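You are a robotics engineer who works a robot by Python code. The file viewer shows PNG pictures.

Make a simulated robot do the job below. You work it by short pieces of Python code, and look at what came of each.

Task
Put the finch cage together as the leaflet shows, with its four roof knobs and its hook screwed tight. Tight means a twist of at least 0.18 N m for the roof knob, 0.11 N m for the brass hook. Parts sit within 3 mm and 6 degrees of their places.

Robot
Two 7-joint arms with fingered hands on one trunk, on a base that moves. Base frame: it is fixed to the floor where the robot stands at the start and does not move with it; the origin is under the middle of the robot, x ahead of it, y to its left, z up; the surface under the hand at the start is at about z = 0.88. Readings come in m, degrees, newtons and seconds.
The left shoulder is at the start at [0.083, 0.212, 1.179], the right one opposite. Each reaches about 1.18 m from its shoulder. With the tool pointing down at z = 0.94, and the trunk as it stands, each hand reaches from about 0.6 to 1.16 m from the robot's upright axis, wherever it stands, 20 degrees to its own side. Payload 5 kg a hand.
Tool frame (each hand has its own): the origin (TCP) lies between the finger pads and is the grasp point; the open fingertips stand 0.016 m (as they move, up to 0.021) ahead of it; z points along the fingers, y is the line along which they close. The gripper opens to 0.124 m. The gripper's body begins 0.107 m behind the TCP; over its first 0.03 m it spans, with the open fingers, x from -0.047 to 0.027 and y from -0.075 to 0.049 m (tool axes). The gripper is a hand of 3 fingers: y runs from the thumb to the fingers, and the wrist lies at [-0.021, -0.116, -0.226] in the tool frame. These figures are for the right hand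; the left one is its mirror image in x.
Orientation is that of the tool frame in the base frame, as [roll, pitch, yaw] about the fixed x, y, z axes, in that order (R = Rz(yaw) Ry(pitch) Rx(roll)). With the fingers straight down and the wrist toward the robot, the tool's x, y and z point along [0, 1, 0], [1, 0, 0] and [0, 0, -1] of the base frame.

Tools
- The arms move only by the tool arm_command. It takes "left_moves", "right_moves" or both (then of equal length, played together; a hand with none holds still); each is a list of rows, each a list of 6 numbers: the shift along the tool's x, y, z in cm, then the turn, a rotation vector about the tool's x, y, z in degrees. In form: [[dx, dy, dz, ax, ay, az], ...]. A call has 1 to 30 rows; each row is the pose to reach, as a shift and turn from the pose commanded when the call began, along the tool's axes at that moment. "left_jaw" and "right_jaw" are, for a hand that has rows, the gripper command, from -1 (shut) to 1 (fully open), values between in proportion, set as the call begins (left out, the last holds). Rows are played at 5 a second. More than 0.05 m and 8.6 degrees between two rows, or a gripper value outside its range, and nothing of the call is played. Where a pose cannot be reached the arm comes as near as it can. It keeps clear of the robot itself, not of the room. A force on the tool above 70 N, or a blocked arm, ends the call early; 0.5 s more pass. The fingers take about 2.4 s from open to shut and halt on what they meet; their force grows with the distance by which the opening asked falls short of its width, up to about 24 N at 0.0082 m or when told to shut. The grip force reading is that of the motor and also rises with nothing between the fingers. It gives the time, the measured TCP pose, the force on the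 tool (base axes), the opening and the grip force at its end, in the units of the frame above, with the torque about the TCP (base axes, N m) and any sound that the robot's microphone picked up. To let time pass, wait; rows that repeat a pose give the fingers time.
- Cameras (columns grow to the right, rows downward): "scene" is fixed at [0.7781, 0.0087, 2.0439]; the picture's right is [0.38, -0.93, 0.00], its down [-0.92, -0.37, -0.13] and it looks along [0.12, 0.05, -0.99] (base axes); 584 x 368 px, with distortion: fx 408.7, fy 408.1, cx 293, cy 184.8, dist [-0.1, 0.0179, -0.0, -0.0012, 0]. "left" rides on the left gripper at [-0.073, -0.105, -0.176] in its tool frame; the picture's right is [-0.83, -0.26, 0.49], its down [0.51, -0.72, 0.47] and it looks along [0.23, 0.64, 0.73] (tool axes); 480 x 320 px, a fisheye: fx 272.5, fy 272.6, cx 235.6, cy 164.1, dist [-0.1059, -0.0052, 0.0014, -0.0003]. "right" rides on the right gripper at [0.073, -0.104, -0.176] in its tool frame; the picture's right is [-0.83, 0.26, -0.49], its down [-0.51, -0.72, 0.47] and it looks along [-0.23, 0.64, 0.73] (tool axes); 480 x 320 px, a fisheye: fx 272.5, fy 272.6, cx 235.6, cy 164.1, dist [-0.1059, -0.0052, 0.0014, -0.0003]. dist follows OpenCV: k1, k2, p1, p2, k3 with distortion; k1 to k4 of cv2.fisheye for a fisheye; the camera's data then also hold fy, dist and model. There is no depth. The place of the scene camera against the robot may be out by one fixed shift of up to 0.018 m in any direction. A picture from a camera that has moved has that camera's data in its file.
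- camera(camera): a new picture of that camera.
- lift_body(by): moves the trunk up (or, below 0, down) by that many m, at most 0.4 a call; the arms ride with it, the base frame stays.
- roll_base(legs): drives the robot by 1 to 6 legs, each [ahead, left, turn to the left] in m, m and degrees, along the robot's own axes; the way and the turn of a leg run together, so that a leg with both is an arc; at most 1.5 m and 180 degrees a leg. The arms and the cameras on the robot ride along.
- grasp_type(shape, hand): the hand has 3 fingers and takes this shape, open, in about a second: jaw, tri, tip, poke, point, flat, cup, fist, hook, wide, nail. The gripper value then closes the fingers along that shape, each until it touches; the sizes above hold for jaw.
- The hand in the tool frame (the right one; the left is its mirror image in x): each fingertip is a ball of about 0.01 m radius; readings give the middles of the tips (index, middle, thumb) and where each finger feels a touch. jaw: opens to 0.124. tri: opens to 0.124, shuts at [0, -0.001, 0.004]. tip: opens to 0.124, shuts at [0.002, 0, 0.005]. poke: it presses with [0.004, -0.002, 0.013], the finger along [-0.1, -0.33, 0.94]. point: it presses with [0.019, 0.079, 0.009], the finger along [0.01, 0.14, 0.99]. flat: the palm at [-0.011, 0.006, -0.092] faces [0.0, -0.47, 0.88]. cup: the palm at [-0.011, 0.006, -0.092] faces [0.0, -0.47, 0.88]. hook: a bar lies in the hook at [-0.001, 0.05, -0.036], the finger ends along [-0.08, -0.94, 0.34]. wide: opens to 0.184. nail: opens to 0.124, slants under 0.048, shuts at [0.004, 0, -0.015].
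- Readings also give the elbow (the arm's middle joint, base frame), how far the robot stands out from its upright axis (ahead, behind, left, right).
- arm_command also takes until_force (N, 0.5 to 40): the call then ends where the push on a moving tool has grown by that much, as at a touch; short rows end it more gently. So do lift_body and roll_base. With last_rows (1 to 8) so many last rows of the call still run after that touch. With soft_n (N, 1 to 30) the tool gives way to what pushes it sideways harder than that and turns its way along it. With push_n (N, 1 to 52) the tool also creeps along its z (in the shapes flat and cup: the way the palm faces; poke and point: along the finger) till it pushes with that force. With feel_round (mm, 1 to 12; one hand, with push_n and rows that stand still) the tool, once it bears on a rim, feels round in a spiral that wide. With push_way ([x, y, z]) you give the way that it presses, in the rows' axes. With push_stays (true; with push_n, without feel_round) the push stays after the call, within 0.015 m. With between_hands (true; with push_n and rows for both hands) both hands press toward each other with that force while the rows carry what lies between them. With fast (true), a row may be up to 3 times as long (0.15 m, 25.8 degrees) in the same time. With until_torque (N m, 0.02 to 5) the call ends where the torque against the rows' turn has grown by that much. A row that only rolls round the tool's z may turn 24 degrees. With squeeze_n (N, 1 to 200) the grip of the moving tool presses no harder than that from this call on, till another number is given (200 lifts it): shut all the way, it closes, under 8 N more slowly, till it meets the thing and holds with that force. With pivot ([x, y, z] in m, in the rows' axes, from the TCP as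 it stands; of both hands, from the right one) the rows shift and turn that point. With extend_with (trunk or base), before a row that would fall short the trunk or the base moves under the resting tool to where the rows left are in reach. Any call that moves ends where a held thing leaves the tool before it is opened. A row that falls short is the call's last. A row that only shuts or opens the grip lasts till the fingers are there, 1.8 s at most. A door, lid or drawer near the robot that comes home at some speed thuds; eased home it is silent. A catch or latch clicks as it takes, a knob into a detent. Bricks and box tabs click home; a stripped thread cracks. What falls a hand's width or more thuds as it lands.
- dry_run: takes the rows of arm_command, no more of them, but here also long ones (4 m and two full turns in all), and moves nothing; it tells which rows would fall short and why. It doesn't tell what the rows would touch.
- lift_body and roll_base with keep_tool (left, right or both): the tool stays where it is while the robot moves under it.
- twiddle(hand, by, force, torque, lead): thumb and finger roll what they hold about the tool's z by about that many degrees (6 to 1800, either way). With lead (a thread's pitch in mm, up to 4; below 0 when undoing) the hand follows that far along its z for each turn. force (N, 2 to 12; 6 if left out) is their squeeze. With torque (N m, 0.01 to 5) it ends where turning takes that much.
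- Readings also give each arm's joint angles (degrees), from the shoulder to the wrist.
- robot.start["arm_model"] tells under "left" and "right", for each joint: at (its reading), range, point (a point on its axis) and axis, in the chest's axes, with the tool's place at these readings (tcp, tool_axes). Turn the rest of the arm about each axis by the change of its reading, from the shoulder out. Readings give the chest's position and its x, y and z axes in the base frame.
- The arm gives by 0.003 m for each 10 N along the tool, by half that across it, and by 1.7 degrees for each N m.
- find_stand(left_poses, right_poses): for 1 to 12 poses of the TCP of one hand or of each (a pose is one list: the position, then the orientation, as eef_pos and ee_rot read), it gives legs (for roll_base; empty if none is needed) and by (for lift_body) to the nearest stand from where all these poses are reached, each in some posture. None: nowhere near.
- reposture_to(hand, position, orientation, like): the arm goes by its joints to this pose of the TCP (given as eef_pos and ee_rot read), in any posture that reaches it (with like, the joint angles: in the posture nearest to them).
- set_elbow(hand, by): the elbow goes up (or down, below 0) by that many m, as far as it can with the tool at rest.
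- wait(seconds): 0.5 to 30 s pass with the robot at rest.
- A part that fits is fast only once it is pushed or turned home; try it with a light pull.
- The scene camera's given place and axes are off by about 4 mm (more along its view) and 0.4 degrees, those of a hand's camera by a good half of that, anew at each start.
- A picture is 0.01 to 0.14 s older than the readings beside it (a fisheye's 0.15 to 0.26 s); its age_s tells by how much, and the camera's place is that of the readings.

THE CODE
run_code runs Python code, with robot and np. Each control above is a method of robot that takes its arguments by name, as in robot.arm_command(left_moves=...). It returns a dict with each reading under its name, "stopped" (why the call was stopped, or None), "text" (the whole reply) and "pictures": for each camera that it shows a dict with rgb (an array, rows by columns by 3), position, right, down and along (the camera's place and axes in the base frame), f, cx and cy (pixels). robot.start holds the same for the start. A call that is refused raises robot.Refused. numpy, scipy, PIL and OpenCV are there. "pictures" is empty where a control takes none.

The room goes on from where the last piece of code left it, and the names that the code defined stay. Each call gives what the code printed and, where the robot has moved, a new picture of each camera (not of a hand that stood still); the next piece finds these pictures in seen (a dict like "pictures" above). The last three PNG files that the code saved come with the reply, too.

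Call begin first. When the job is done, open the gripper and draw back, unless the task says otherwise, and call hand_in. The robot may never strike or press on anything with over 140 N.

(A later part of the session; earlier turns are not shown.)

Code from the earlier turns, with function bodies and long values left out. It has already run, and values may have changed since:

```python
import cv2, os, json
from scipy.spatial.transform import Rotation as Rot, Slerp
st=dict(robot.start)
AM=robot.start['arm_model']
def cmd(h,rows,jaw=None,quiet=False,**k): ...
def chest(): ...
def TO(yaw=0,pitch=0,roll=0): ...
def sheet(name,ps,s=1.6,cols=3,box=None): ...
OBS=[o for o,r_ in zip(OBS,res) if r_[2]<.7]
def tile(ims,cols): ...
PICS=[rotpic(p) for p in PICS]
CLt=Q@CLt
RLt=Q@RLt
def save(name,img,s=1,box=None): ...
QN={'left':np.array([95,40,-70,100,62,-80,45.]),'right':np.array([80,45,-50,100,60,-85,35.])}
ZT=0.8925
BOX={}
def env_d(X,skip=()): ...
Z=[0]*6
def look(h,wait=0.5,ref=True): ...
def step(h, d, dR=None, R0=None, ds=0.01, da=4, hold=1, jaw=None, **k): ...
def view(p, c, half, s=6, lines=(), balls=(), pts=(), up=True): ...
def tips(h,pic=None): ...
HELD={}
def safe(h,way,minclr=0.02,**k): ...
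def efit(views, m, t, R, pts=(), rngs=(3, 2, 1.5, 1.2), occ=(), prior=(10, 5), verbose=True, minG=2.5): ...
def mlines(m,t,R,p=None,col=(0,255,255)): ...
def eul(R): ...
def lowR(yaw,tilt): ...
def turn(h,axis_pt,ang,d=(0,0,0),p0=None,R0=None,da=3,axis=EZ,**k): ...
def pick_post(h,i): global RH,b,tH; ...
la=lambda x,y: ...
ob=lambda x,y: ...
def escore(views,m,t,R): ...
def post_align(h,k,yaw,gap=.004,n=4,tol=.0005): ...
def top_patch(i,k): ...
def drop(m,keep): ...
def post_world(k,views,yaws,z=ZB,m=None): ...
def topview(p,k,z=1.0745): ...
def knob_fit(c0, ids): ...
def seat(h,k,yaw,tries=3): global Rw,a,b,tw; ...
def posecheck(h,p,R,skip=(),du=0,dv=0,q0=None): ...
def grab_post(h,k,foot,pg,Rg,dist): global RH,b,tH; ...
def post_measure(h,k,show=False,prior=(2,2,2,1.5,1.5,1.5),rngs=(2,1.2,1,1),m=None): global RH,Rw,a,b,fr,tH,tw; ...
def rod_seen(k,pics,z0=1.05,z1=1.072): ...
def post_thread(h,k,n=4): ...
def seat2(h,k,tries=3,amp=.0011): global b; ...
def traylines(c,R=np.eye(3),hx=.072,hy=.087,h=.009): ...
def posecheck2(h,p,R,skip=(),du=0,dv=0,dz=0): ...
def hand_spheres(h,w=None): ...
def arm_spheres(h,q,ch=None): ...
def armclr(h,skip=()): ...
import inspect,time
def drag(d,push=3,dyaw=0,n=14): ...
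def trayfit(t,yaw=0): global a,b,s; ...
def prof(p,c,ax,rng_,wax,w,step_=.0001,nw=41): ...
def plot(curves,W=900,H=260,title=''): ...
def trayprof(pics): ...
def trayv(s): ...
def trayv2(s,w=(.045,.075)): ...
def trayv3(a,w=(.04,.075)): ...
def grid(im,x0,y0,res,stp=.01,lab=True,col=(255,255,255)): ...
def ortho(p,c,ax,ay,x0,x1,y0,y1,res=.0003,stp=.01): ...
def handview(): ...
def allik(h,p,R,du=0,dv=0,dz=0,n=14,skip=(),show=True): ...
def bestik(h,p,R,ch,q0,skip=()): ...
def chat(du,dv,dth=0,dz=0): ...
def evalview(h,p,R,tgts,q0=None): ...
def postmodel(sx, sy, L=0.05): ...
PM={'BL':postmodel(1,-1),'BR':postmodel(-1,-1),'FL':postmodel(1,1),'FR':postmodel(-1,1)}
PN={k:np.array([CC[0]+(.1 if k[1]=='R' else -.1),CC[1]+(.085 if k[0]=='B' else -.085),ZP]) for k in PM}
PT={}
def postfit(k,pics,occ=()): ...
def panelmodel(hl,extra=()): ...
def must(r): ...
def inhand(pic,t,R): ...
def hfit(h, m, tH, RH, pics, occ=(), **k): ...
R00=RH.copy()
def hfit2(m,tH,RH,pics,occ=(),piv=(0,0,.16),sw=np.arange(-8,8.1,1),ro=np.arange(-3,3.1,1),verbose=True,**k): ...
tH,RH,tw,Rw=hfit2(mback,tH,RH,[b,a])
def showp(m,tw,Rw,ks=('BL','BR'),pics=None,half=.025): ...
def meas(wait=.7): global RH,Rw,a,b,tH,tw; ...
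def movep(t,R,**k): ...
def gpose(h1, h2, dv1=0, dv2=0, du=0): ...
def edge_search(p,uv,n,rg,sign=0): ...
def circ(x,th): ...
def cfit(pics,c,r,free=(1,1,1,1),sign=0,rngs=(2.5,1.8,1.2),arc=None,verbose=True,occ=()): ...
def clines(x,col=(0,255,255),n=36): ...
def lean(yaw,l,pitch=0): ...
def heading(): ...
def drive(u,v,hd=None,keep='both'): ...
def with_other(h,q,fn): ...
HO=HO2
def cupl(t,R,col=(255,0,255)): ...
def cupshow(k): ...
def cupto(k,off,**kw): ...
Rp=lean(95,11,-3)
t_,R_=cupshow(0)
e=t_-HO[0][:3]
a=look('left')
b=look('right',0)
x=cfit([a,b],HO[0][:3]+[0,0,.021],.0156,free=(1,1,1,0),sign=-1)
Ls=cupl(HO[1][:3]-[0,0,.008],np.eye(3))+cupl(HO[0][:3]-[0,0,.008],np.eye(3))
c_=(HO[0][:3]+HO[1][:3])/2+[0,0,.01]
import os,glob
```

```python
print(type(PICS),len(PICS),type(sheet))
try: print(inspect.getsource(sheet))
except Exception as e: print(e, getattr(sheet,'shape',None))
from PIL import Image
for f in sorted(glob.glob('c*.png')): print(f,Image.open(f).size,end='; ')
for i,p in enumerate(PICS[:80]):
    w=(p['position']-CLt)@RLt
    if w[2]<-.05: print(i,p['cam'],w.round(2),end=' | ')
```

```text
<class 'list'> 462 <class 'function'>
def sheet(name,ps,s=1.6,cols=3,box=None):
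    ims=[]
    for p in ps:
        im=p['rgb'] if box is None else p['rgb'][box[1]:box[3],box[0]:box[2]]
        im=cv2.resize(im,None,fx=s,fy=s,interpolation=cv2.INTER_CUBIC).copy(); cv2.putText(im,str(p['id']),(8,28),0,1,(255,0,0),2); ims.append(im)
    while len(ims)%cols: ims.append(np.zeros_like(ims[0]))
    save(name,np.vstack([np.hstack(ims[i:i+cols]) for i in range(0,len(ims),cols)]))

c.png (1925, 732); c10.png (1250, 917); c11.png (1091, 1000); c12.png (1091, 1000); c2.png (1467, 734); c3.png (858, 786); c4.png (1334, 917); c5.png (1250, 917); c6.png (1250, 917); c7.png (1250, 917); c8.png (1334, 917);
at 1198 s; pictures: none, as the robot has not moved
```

View /workdir/runs/start0/c.png

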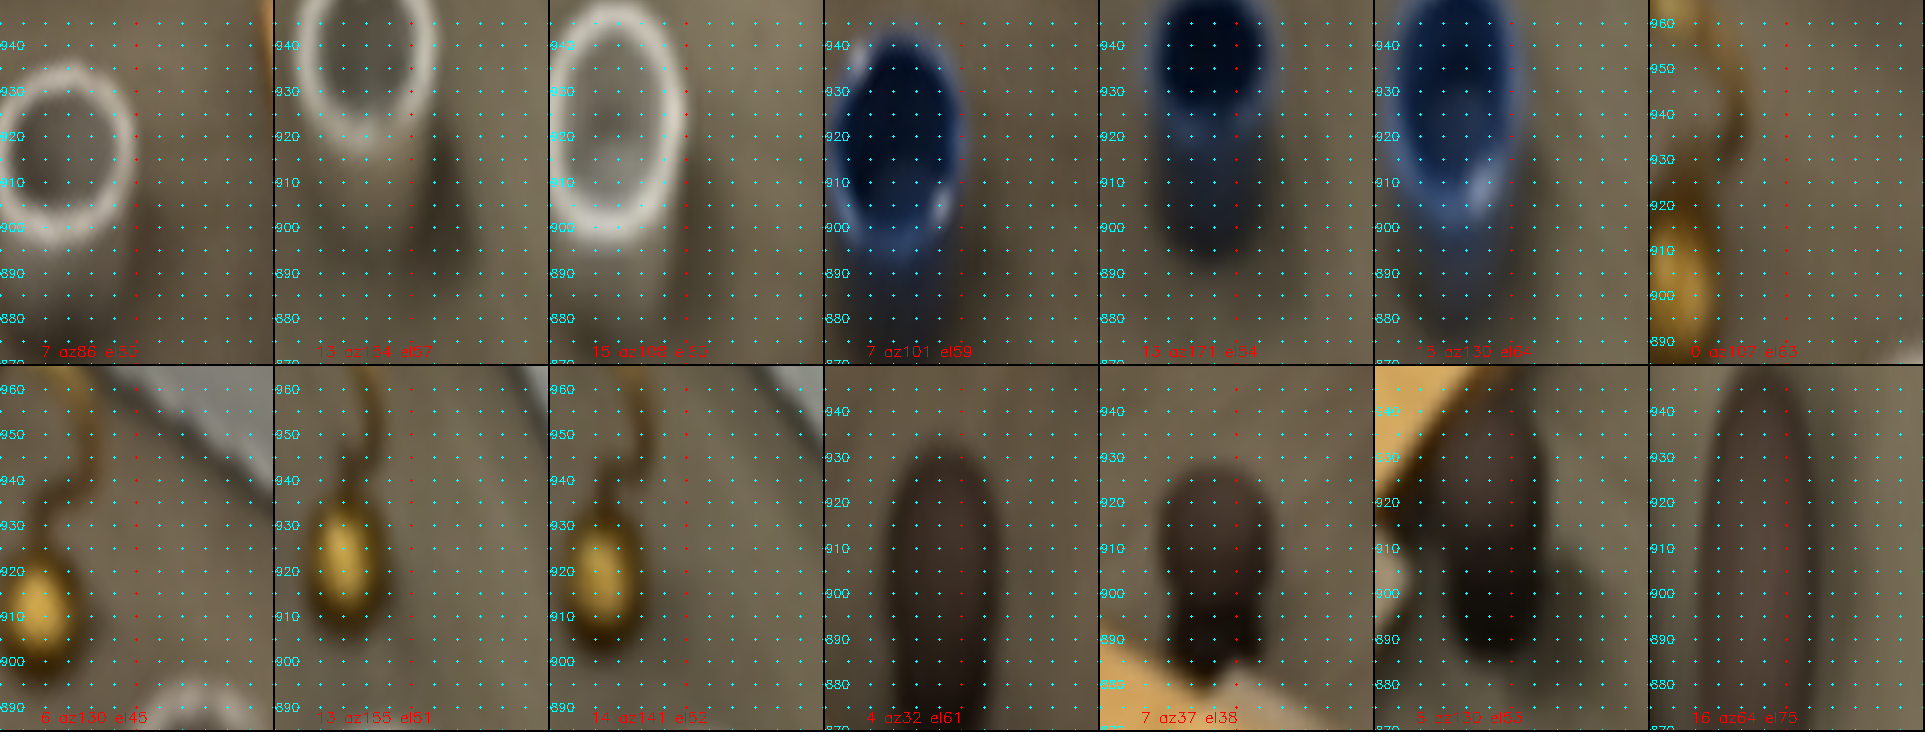

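```python
ims=[cv2.resize(np.array(Image.open(f'c{i}.png').convert('RGB')),(660,484),interpolation=cv2.INTER_AREA) for i in(4,5,6,7,8,10,11,12,3)]
save('v.png',tile(ims,3))
print([(i,((p['position']-CLt)@RLt).round(2).tolist()) for i,p in enumerate(PICS[:60]) if p['cam']!='scene' and ((p['position']-CLt)@RLt)[2]<0.0 or i<0])
```

```text
[(32, [0.27, -0.46, -0.0])]
at 1198 s; pictures: v.png
```

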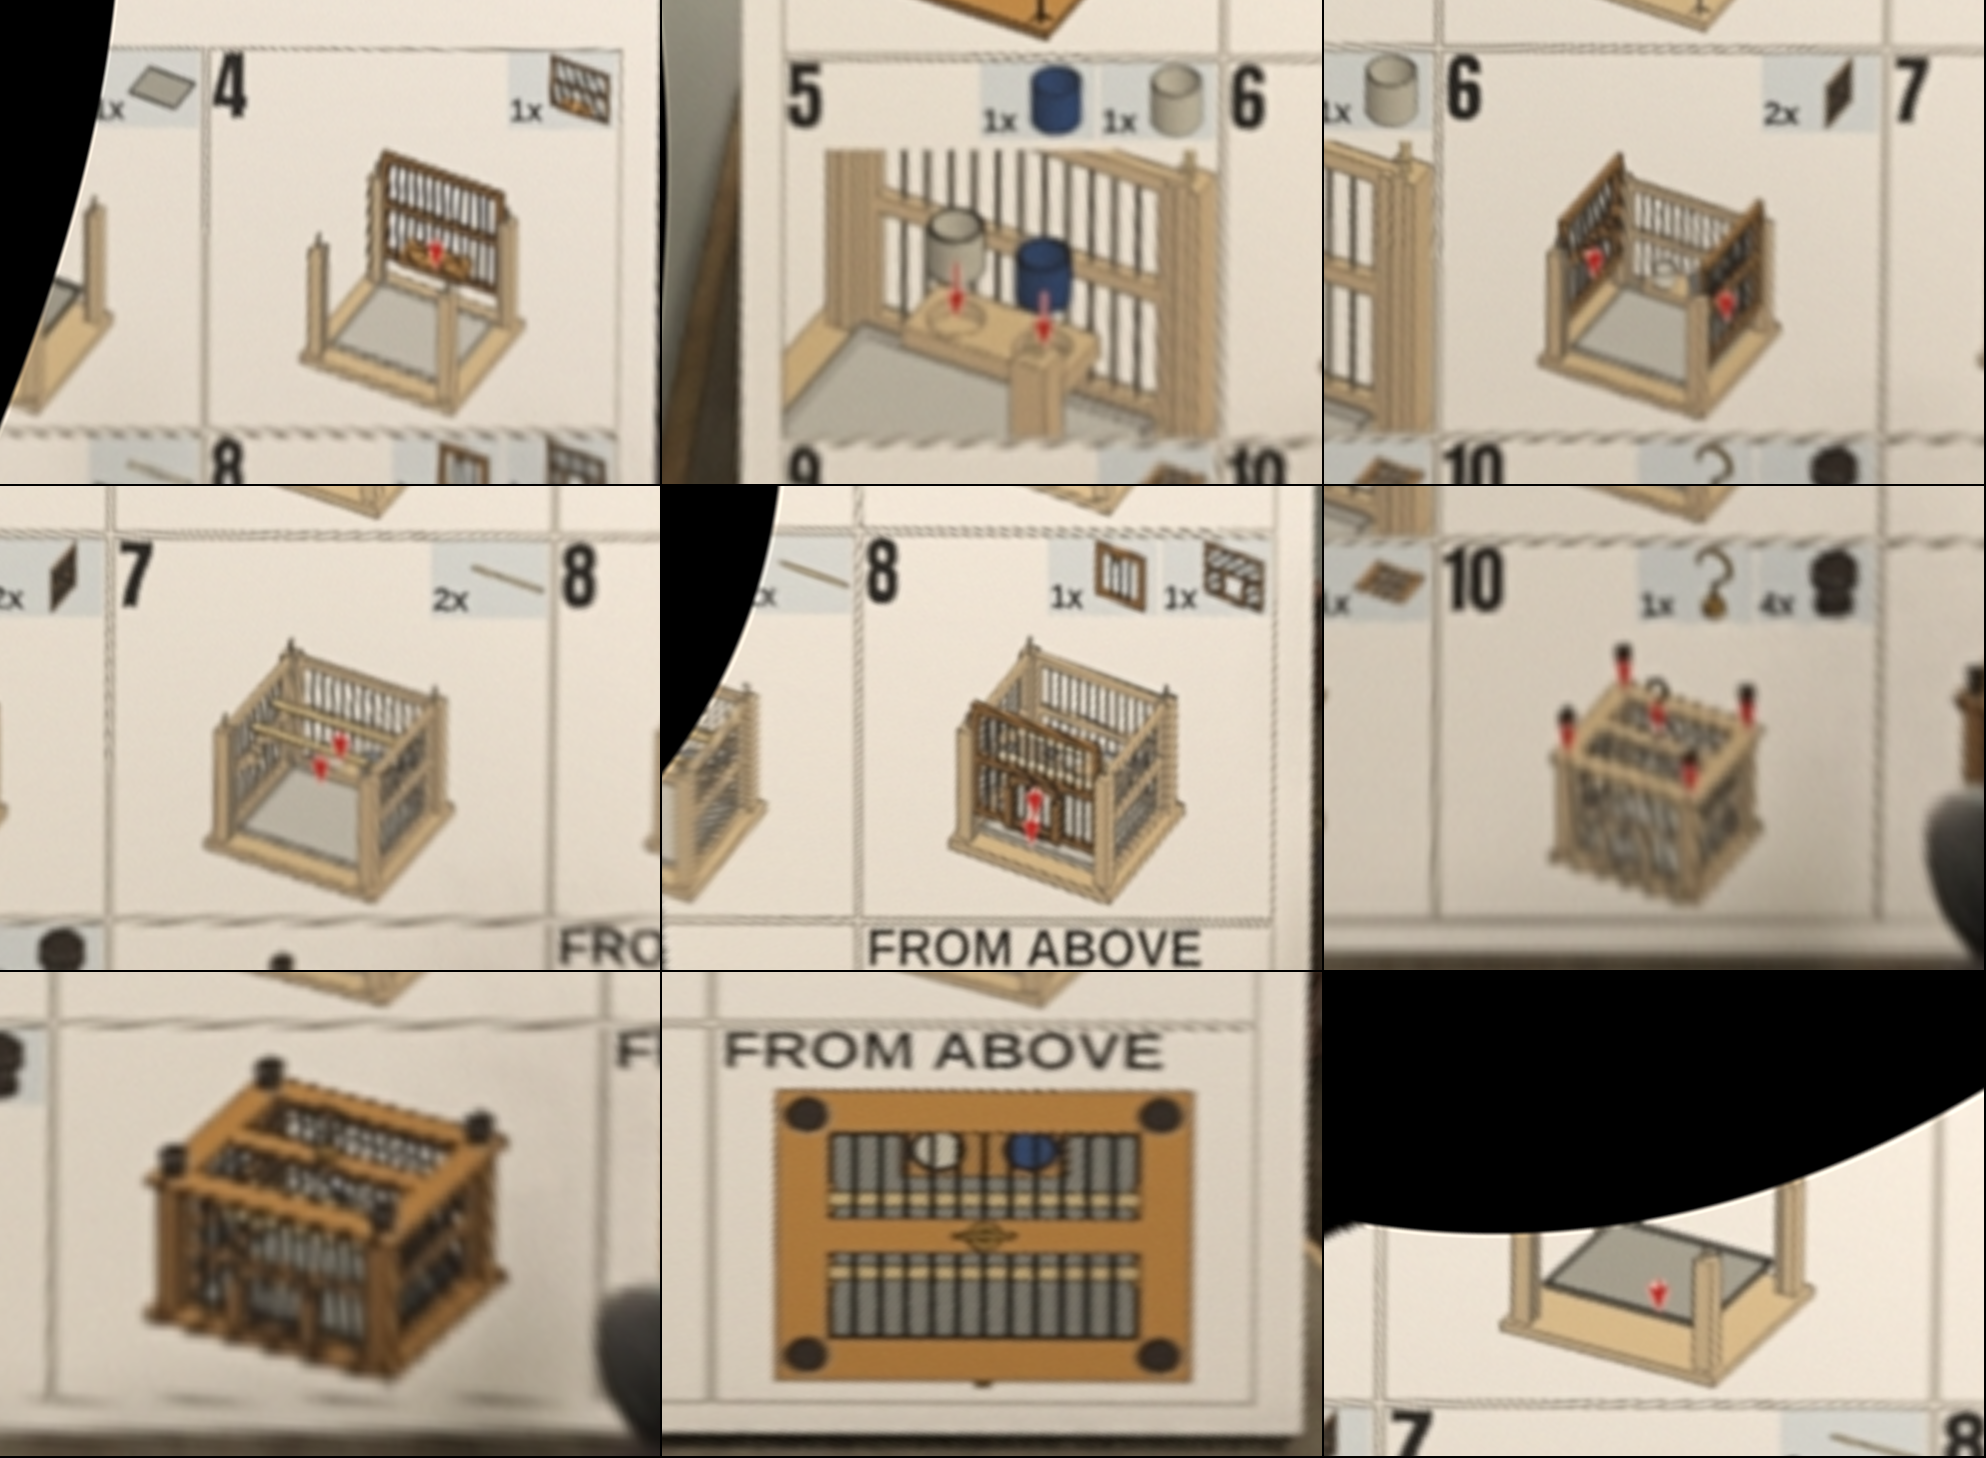

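```python
def chabs(u,v,hd): 
    c=chest()[0]; return chat(u-c[0],v-c[1],hd-heading())
def seqcheck(h,seq,ch,skip=(),q=None):
    q=np.array(QN[h],float) if q is None else q; o=[]
    for p_,R_ in seq:
        q,e,m=bestik(h,np.array(p_),R_,ch,q); X_,r_=arm_spheres(h,q,ch); d=env_d(X_,skip=skip)-r_
        o.append(f'e{e:.0f} m{m:.0f}(J{np.argmin(np.minimum(q-np.array(AM[h]["range"])[:,0],np.array(AM[h]["range"])[:,1]-q))+1}) a{d[10:].min():.2f}|')
    print('  ',h,*o)
sR=[([.4675,.95,1.056],TO(0,3)),([.4675,.95,1.26],TO(0,3)),([.178,.702,1.25],TO(90,3)),([.178,.702,1.07],TO(90,3)),([.07,.49,1.07],TO(-25))]
sL=[([.09,.49,1.07],TO(25)),([.4675,.895,1.056],TO(0,3)),([.4675,.895,1.26],TO(0,3)),([-.022,.702,1.25],TO(-90,3)),([-.022,.702,1.07],TO(-90,3))]
for u,v,hd in((.2,-.04,95),(.2,-.08,90),(.15,-.06,85),(.25,-.06,90)):
    print(u,v,hd); ch=chabs(u,v,hd); seqcheck('right',sR,ch); seqcheck('left',sL,ch)
```

```text
0.2 -0.04 95
   right e0 m54(J6) a0.15| e0 m38(J6) a0.20| e0 m30(J6) a0.29| e0 m38(J6) a0.17| e0 m26(J4) a0.23|
   left e0 m12(J4) a0.23| e11 m0(J2) a0.15| e11 m0(J2) a0.26| e0 m33(J5) a0.21| e0 m37(J5) a0.08|
0.2 -0.08 90
   right e0 m37(J4) a0.15| e0 m36(J4) a0.20| e0 m30(J6) a0.29| e0 m38(J6) a0.17| e0 m29(J2) a0.23|
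   left e0 m15(J4) a0.23| e18 m0(J2) a0.15| e18 m0(J2) a0.27| e0 m34(J6) a0.20| e0 m42(J5) a0.08|
0.15 -0.06 85
   right e0 m35(J4) a0.15| e0 m34(J4) a0.20| e0 m30(J6) a0.29| e0 m37(J6) a0.17| e0 m28(J4) a0.23|
   left e0 m12(J4) a0.23| e12 m0(J2) a0.15| e12 m0(J2) a0.27| e0 m39(J5) a0.20| e0 m43(J5) a0.07|
0.25 -0.06 90
   right e0 m43(J2) a0.15| e0 m40(J6) a0.20| e0 m30(J6) a0.29| e0 m37(J6) a0.17| e0 m24(J2) a0.23|
   left e0 m11(J4) a0.23| e0 m10(J2) a0.15| e0 m10(J2) a0.25| e0 m32(J5) a0.22| e0 m35(J5) a0.09|
at 1198 s; pictures: none, as the robot has not moved
```

```python
must(safe('left',[(np.array([.05,.71,1.16]),Rp),(np.array([.03,.66,1.17]),lean(40,0))],minclr=.012,quiet=True))
must(safe('right',[(np.array([.30,.76,1.15]),TO(42,10)),(np.array([.42,.80,1.2]),TO(20,4))],minclr=.025,quiet=True))
drive(.27,-.05,88)
must(safe('right',[(np.array([.44,.95,1.16]),TO(80,0))],minclr=.025))
b=look('right'); bs1=b
save('b.png',b['rgb'],3)
```

```text
drive None [ 0.2665 -0.0516  1.3749] 88.4 [122.9, 48.0, -118.1, 111.2, 65.1, -84.0, 106.6] [117.4, 36.9, -113.5, 85.8, 84.4, -43.0, 33.5] (np.float64(0.108), 3) (np.float64(0.155), 3)
DRY ['right hand would fall short: row 1 (row 1: the arm is stretched; short by 0.04 m and 15.0 degrees; no clear posture reaches the last pose from here; it does with the base 0.1 m ahead and 0.0 to the left and the trunk moved by -0.15; with extend_with the robot looks for a place from which the rows are in reach)', 'right fingertips at the last pose, as now bent (base frame): [[1.028, -0.043, 1.155], [1.054, -0.038, 1.155], [1.052, -0.094, 1.156]]']
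Traceback (most recent call last):
  File "code203", line 4, in <module>
    must(safe('right',[(np.array([.44,.95,1.16]),TO(80,0))],minclr=.025))
    ~~~~^^^^^^^^^^^^^^^^^^^^^^^^^^^^^^^^^^^^^^^^^^^^^^^^^^^^^^^^^^^^^^^^^
  File "code166", line 2, in must
    assert r is not None and not r['stopped'], 'move refused or stopped'
           ^^^^^^^^^^^^^^^^^^^^^^^^^^^^^^^^^^
AssertionError: move refused or stopped
at 1211 s; pictures: scene, right, left
```

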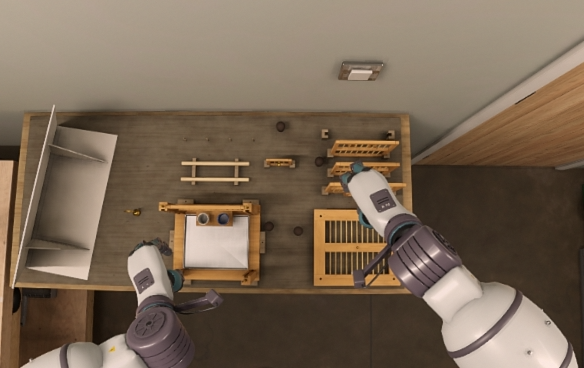

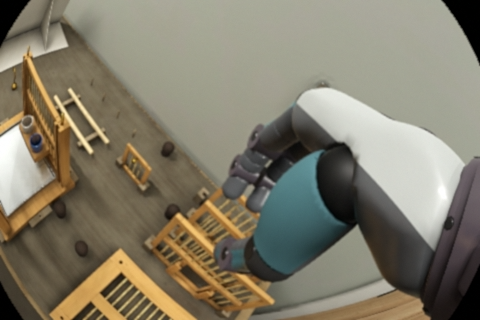

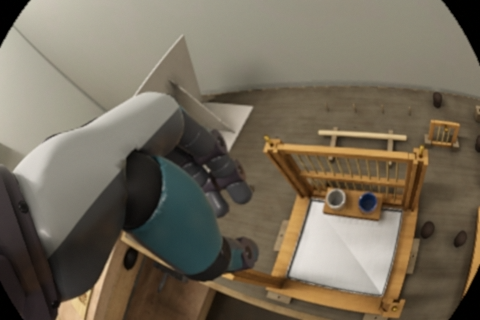

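```python
FRt=PN['FR']+[0,.008,.004]; BRt2=PN['BR']+[0,-.008,.004]
for p_,R_ in (([.09,.50,1.08],TO(25)),([.09,.52,1.08],TO(25,12)),([.085,.53,1.08],TO(28,20))): evalview('left',p_,R_,[FRt,BRt2])
must(safe('left',[(np.array([.07,.56,1.17]),TO(28,14)),(np.array([.085,.525,1.08]),TO(27,16))],minclr=.03))
must(safe('right',[(np.array([.4675,.94,1.10]),TO(0,2.5))],minclr=.02,jaw=-.645))
b=look('right'); a=look('left',0); print(a.get('nlm'),b.get('nlm'))
mside=panelmodel(.078)
t,R=efit([(b,None)],mside,[.467,.949,ZT],np.eye(3),free=(1,1,0,1,0,1),prior=(3,3,3,.7,1,.5),occ=[BOX['side1']],rngs=(4,3,2,1.5,1.2)); print(t,eul(R),t+R@[0,0,.16])
save('v.png',view(b,[.4675,.95,1.0],(.13,.11),5,mlines(mside,t,R,b),tips('right',b)))
```

```text
left [0.09 0.5  1.08] [25.  0.  0.] [ 119.   51. -123.  135.   52.  -84.  117.] e0 clr 0.096@3 px[331.  85.] az97 el44 d0.262 px[314.  14.] az94 el28 d0.388
left [0.09 0.52 1.08] [25. 12.  0.] [ 118.   46. -126.  136.   39.  -90.  124.] e0 clr 0.087@0 px[338. 110.] az100 el37 d0.256 px[327.  43.] az96 el24 d0.388
left [0.085 0.53  1.08 ] [28. 20. -0.] [ 116.   43. -129.  136.   33.  -98.  130.] e0 clr 0.086@1 px[352. 123.] az103 el33 d0.245 px[347.  59.] az97 el21 d0.382
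t=1213.0 stop=None l p=[0.084  0.5249 1.081 ] ypr=[27.31 16.   -0.1 ] F=[-1.3  0.7 -0.9] T=[-0.   -0.01 -0.03] w=0.0278 g=0.0 
   clr plan (np.float64(0.074), 1) now (np.float64(0.088), 1) q [116.4, 45.4, -126.7, 136.7, 36.0, -95.1, 127.2]
t=1215.3 stop=None r p=[0.4665 0.9405 1.0995] ypr=[ 0.29  2.4  -0.2 ] F=[-0.1 -0.7  0. ] T=[-0.02  0.03  0.  ] w=0.0215 g=0.1 
   clr plan (np.float64(0.027), 2) now (np.float64(0.026), 0) q [104.8, 22.3, -113.7, 53.1, 84.2, -42.9, 37.8]
4 0
efit n [183] med px 0.18 d [-0.05  1.19  0.   -0.4   0.    0.1 ] sd [0.07 0.08 3.   0.09 1.   0.09]
[0.4669 0.9496 0.8925] [ 0.1 -0.4  0. ] [0.4669 0.9507 1.0525]
at 1216 s; pictures: scene, right, left, v.png
```

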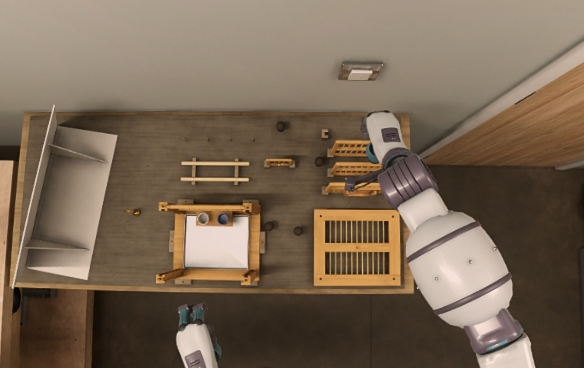

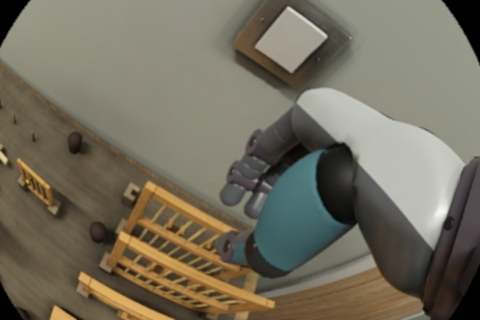

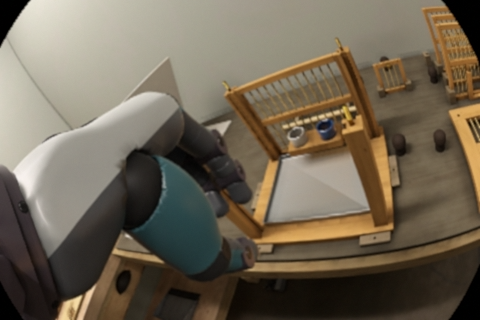

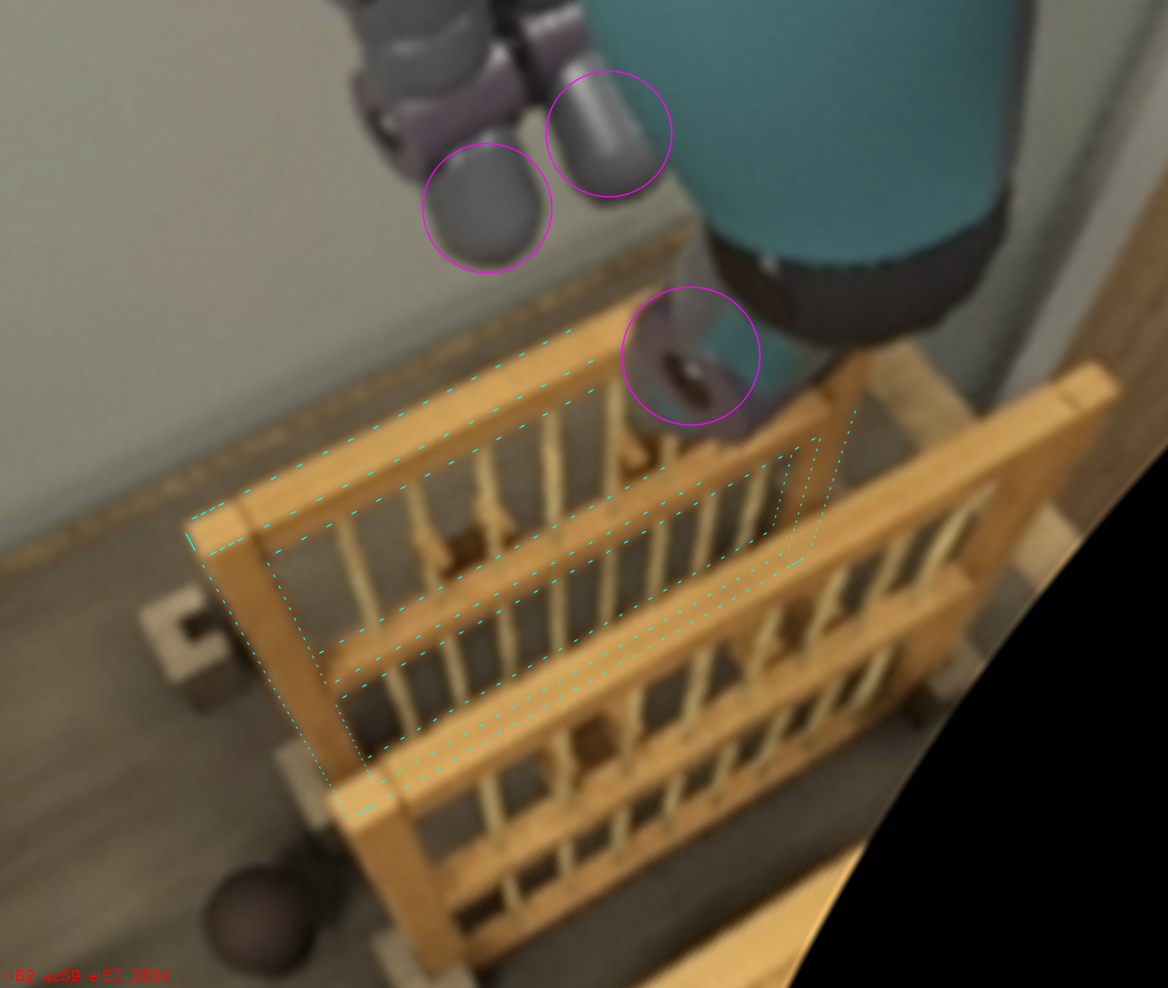

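```python
def pickpanel(h,m,t,R,occ,pitch=2.5,z=1.0555):
    global tH,RH,tw,Rw,R00,a,b
    top=t+R@[0,0,.16]; Rg=TO(eul(R)[0],pitch); p=look(h,0); tgt=np.array([top[0],top[1]+.0018,z])
    must(step(h,tgt+[0,0,.02]-p['p'],Rg@p['R'].T,p['R'],ds=.005,quiet=True))
    p=look(h); t,R=efit([(p,None)],m,t,R,free=(1,1,0,1,0,1),prior=(3,3,3,.7,1,.5),occ=occ,verbose=False); top=t+R@[0,0,.16]; tgt=np.array([top[0],top[1]+.0018,z]); print('top',top)
    must(step(h,tgt-p['p'],Rg@p['R'].T,p['R'],ds=.003,until_force=1.5))
    r=cmd(h,[Z]*8,jaw=-1,squeeze_n=18)
    p=look(h,0); t,R=efit([(p,None)],m,t,R,free=(1,1,0,1,0,1),prior=(3,3,3,.7,1,.5),occ=occ,verbose=False)
    tH,RH=inhand(p,t,R); R00=RH.copy(); print('rail',tH+RH@[0,0,.16])
    must(step(h,[0,0,.03],ds=.004,hold=2,until_force=4))
    p=look(h,.5); tH,RH,tw,Rw=hfit2(m,tH,RH,[p],occ=occ)
    save('v0.png',view(p,tw+[0,0,.1],(.12,.11),4,mlines(m,tw,Rw,p),tips(h,p)))
pickpanel('right',mside,t,R,[BOX['side1']])
```

```text
top [0.4663 0.9502 1.0525]
t=1220.5 stop=None r p=[0.4664 0.9512 1.056 ] ypr=[-0.02  2.5   0.1 ] F=[-0.2  1.1  0.2] T=[-0.01  0.05 -0.03] w=0.0215 g=0.1 
t=1222.8 stop=None r p=[0.4662 0.9512 1.0558] ypr=[-0.12  2.5   0.1 ] F=[ 0.2  0.9 -0.1] T=[ 0.03  0.03 -0.04] w=0.0017 g=18.2 left_mean force: [-0.04, 0.05, -0.1] | right_mean force: [0.08, -0.13, 0.15] | right_touch: [[0.0122, 0.001, 0.0054], [-0.0118, 0.0008, 0.0046], [-0.0002, -0.0073, 0.0039]]
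rail [ 0.0003 -0.0042  0.0025]
t=1225.1 stop=None r p=[0.4668 0.9511 1.0853] ypr=[-0.02  2.5   0.1 ] F=[-0.3  0.   0.3] T=[ 0.05  0.01 -0.01] w=0.0017 g=18.3 left_mean force: [-0.45, 0.05, -0.1] | right_mean force: [0.04, -0.21, -0.36] | right_touch: [[0.0119, 0.0012, 0.0054], [-0.0117, 0.0017, 0.0038], [0.0004, -0.0068, 0.0036]]
hfit2 score 1200.8 t [0.4681 0.9497 0.9204] eul [ 1.02  0.07 -0.63] rail in hand [ 0.0004 -0.003   0.0046] rel [-0.78 -0.62  0.72]
at 1226 s; pictures: scene, right, v0.png
```

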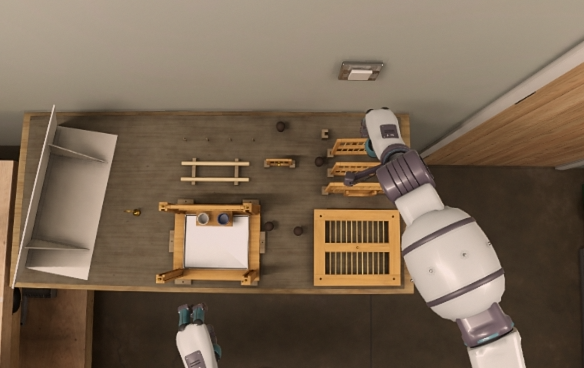

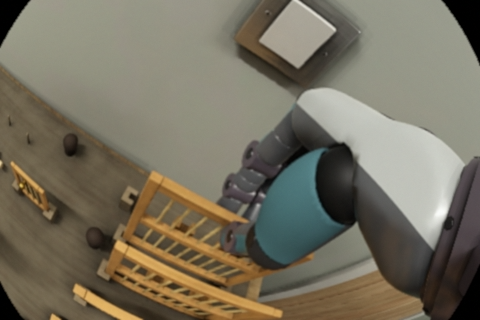

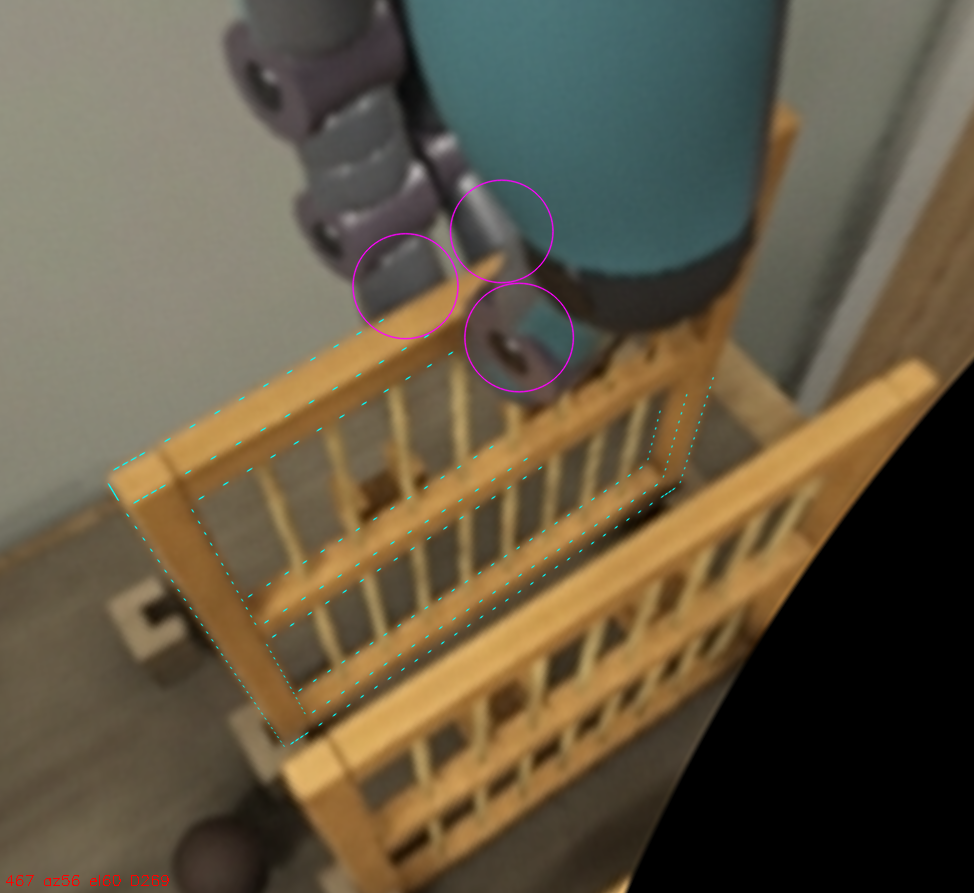

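```python
BOX.pop('side2')
must(step('right',[0,0,.18],ds=.015,until_force=3,quiet=True))
HELD['right']=(np.array([tH+RH@[x,0,z] for x in(-.07,0,.07) for z in(.008,.08,.157)]),np.full(9,.015))
must(safe('right',[(np.array([.38,.82,1.28]),TO(40,2.5)),(np.array([.23,.702,1.275]),TO(89,2.5))],minclr=.03,ds=.015,da=4))
b=look('right',1); a=look('left',0); print(a.get('nlm'),b.get('nlm'))
MP=mside; HL=.078; HAND='right'; OCC=[]
tH,RH,tw,Rw=hfit2(MP,tH,RH,[b,a])
ims=[]
for k in('FR','BR'):
    for ps in([a],[b],[a,b]): t,R=postfit(k,ps)
    ims+=[view(p,PN[k],.025,9*np.linalg.norm(p['position']-PN[k])/.26,mlines(PM[k],t,R,p)) for p in(a,b)]
save('v.png',tile(ims,4))
save('v0.png',tile([view(p,tw+[0,0,.06],(.12,.13),3.5,mlines(MP,tw,Rw,p)) for p in(a,b)],2))
```

```text
t=1239.0 stop=None r p=[0.2317 0.702  1.278 ] ypr=[88.98  2.3   0.1 ] F=[ 0.9 -0.  -0.1] T=[ 0.01 -0.    0.  ] w=0.0025 g=17.7 right_touch: [[0.0132, 0.0011, 0.0054], [-0.0134, 0.0019, 0.0044], [0.0008, -0.0072, 0.0043]]
   clr plan (np.float64(0.085), 5) now (np.float64(0.186), 0) q [106.2, 24.3, -86.7, 73.8, 121.4, -68.6, -44.0]
4 5
hfit2 score 1917.0 t [0.2383 0.7034 1.1138] eul [90.85 -1.76 -0.68] rail in hand [ 0.0001 -0.0034  0.003 ] rel [-2.38 -0.71  1.64]
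FR [0.04 0.57] yaw 1.2
FR [ 0.16 -1.87] yaw -7.6
FR [0.11 0.15] yaw 1.2
BR [-0.48  1.14] yaw 1.6
BR [ 2.05 -1.21] yaw -19.8
BR [-0.19 -1.7 ] yaw 1.1
at 1240 s; pictures: scene, right, v.png, v0.png
```

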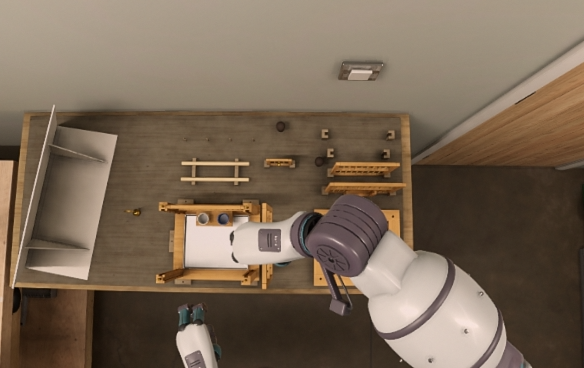

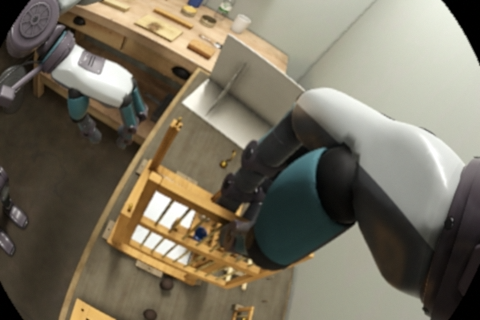

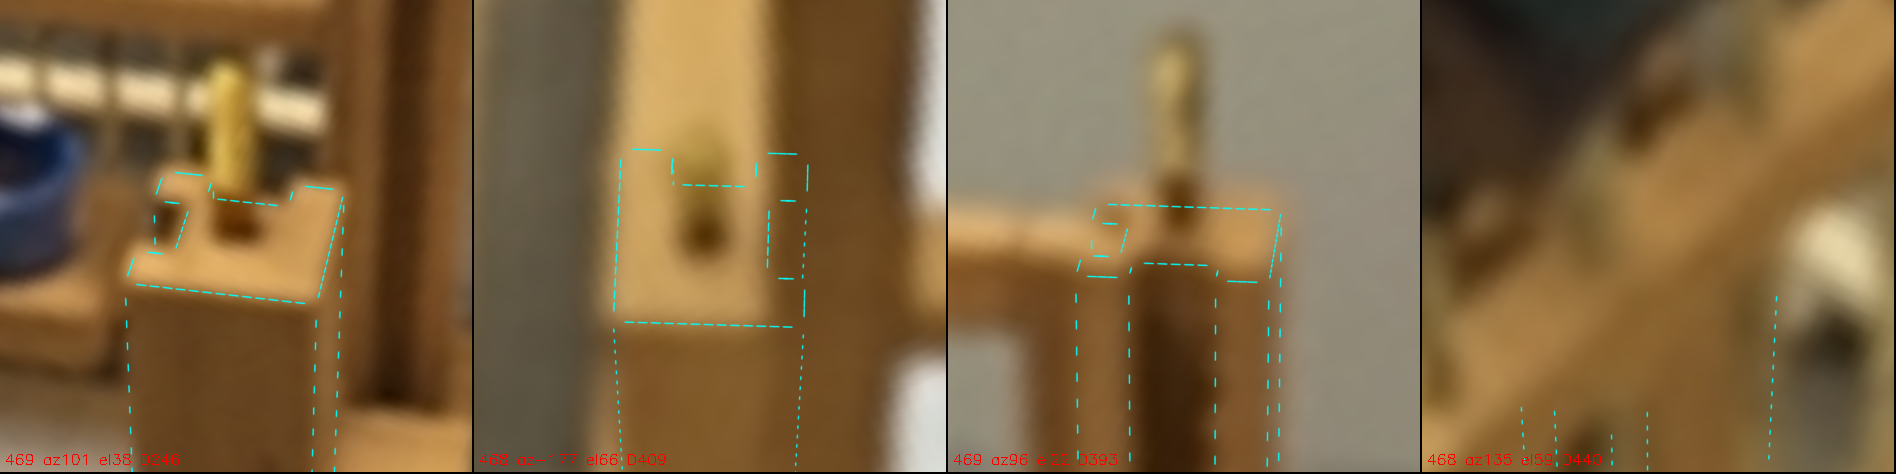

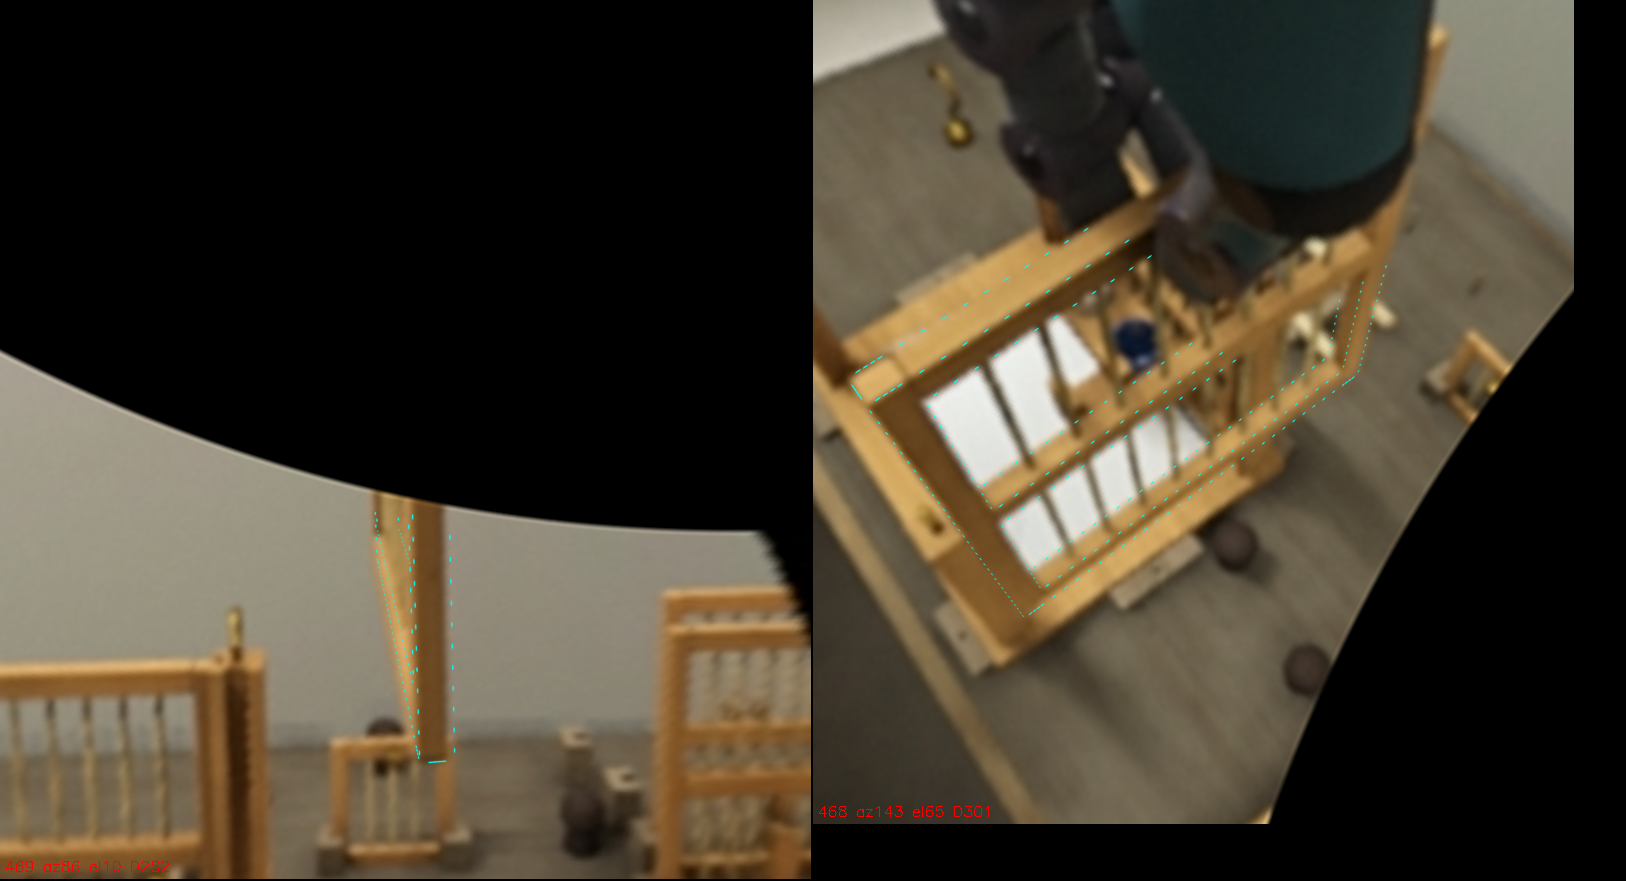

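```python
def postfit1(k,p,free):
    t,R=efit([(p,None)],PM[k],PN[k],np.eye(3),free=free,rngs=(2,1.5,1.2),prior=(2,3),verbose=False); PT[k]=(t,R)
    print(k,((t-PN[k])*1000).round(2)[:2],'yaw',eul(R)[0].round(1)); return t,R
postfit1('FR',a,(1,1,0,0,0,1)); postfit1('BR',a,(1,0,0,0,0,1))
G1=PT['BR'][0]+PT['BR'][1]@[0,-.007,0]; G2=PT['FR'][0]+PT['FR'][1]@[0,.007,0]; print(G1,G2,G1-G2)
def meas(wait=.7):
    global a,b,tH,RH,tw,Rw,OBS
    if HAND=='right': b=look('right',wait); a=look('left',0); ps=[b,a]
    else: a=look('left',wait); b=look('right',0); ps=[a,b]
    tH,RH,tw,Rw=hfit2(MP,tH,RH,ps,sw=np.arange(-3,3.1,.75),ro=(-1,0,1),verbose=False,occ=OCC)
    c1,c2=tw+Rw@[HL,0,0],tw+Rw@[-HL,0,0]
    fr=(1,0,0,0,0,1) if abs(Rw[0,1])>.7 else (0,1,0,0,0,1)
    t2,R2=efit([(ps[1],None)],MP,tw,Rw,free=fr,occ=OCC,verbose=False,rngs=(2,1.5,1.2),prior=(2,.3)); i=0 if fr[0] else 1
    o1,o2=(t2+R2@[HL,0,0]-G1)[i]*1000,(t2+R2@[-HL,0,0]-G2)[i]*1000; OBS=(t2,R2)
    print(f'pic{ps[0]["id"]} eul',eul(Rw),'c+',((c1-G1)*1000).round(2),'c-',((c2-G2)*1000).round(2),f'obs lat {o1:.2f} {o2:.2f}','rail',((tH+RH@[0,0,.16])*1000).round(1),'rel',np.degrees(Rot.from_matrix(R00.T@RH).as_rotvec()).round(2),'lm',a.get('nlm'),b.get('nlm'))
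must(movep(*gpose(.033,.028),ds=.006,da=1,quiet=True)); meas(1)
must(movep(*gpose(.017,.012),ds=.003,da=1,quiet=True)); meas(1)
must(movep(*gpose(.010,.005),ds=.002,da=1,quiet=True)); meas(1)
save('v.png',tile(showp(MP,tw,Rw,('FR','BR')),4))
```

```text
FR [0.04 0.57] yaw 1.2
BR [-0.36  0.05] yaw 1.7
[0.1781 0.7804 1.0707] [0.1782 0.6249 1.0707] [-0.      0.1555  0.    ]
pic470 eul [89.39 -0.38 -3.01] c+ [ 1.3   2.78 33.76] c- [-0.35  2.49 25.56] obs lat 0.64 -0.21 rail [ 0.2 -2.8  3.7] rel [-2.93 -1.74  0.75] lm 5 2
pic472 eul [90.51  0.28 -0.76] c+ [-0.89 -2.45 16.64] c- [ 0.44 -2.94 14.58] obs lat -1.92 0.54 rail [-0.1 -3.7  3. ] rel [-2.23 -0.3   1.3 ] lm 5 3
pic474 eul [89.9   0.47 -1.3 ] c+ [-0.82 -1.72  9.22] c- [-1.17 -2.2   5.67] obs lat -2.30 -1.13 rail [-0.2 -3.9  2.8] rel [-2.09 -0.31  1.22] lm 4 3
at 1248 s; pictures: scene, right, v.png
```

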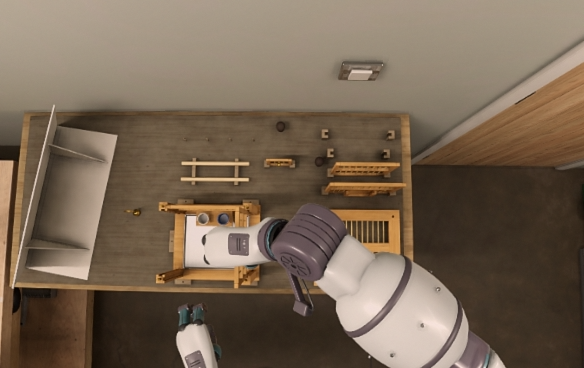

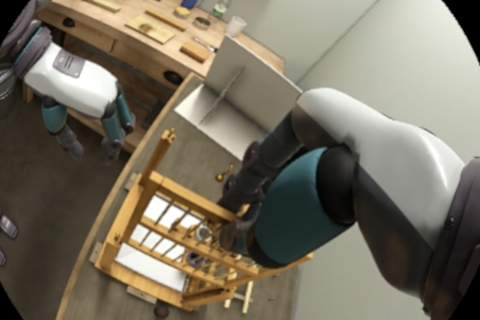

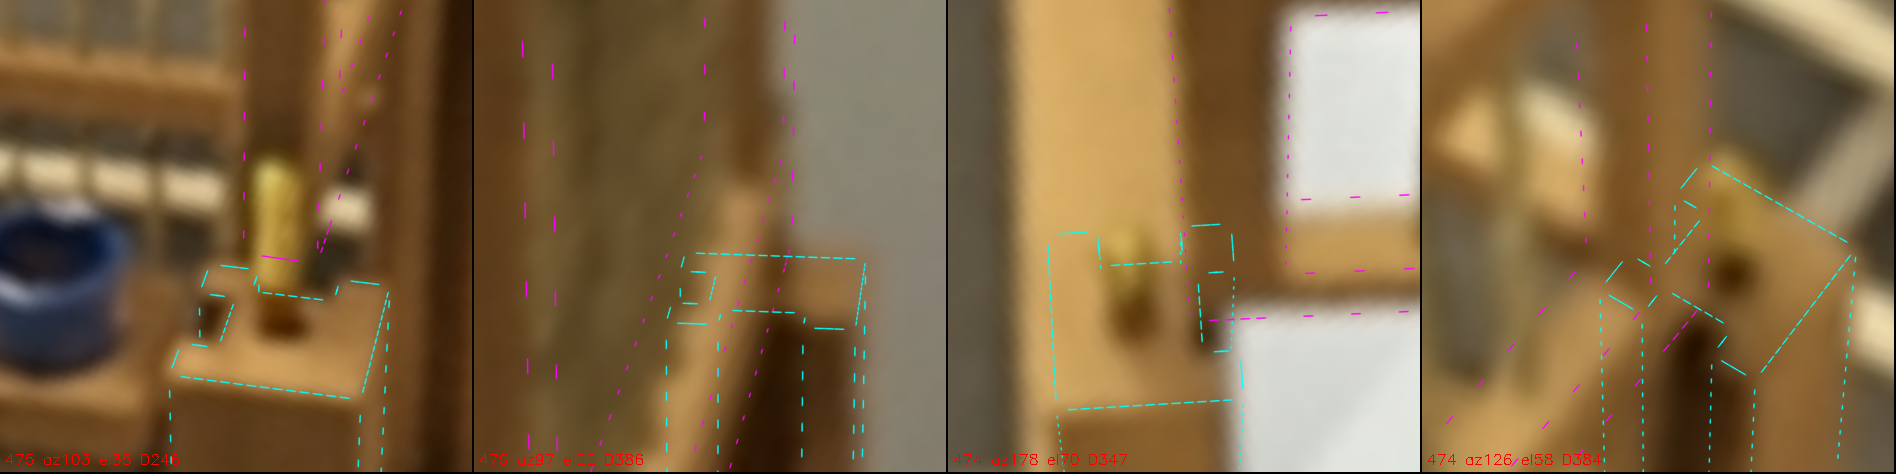

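```python
G1[1]-=.0010; G2[1]-=.0012
must(movep(*gpose(.008,.003,dv1=-.0005),ds=.001,da=1,quiet=True)); meas(1)
save('v.png',tile(showp(MP,tw,Rw,('FR','BR')),4))
```

```text
pic476 eul [90.35 -0.18 -3.45] c+ [-1.29  4.64  6.98] c- [-0.37  4.61 -2.39] obs lat -1.97 -0.30 rail [-0.1 -2.1  6.1] rel [-2.23 -1.5   1.68] lm 5 4
at 1250 s; pictures: scene, v.png
```

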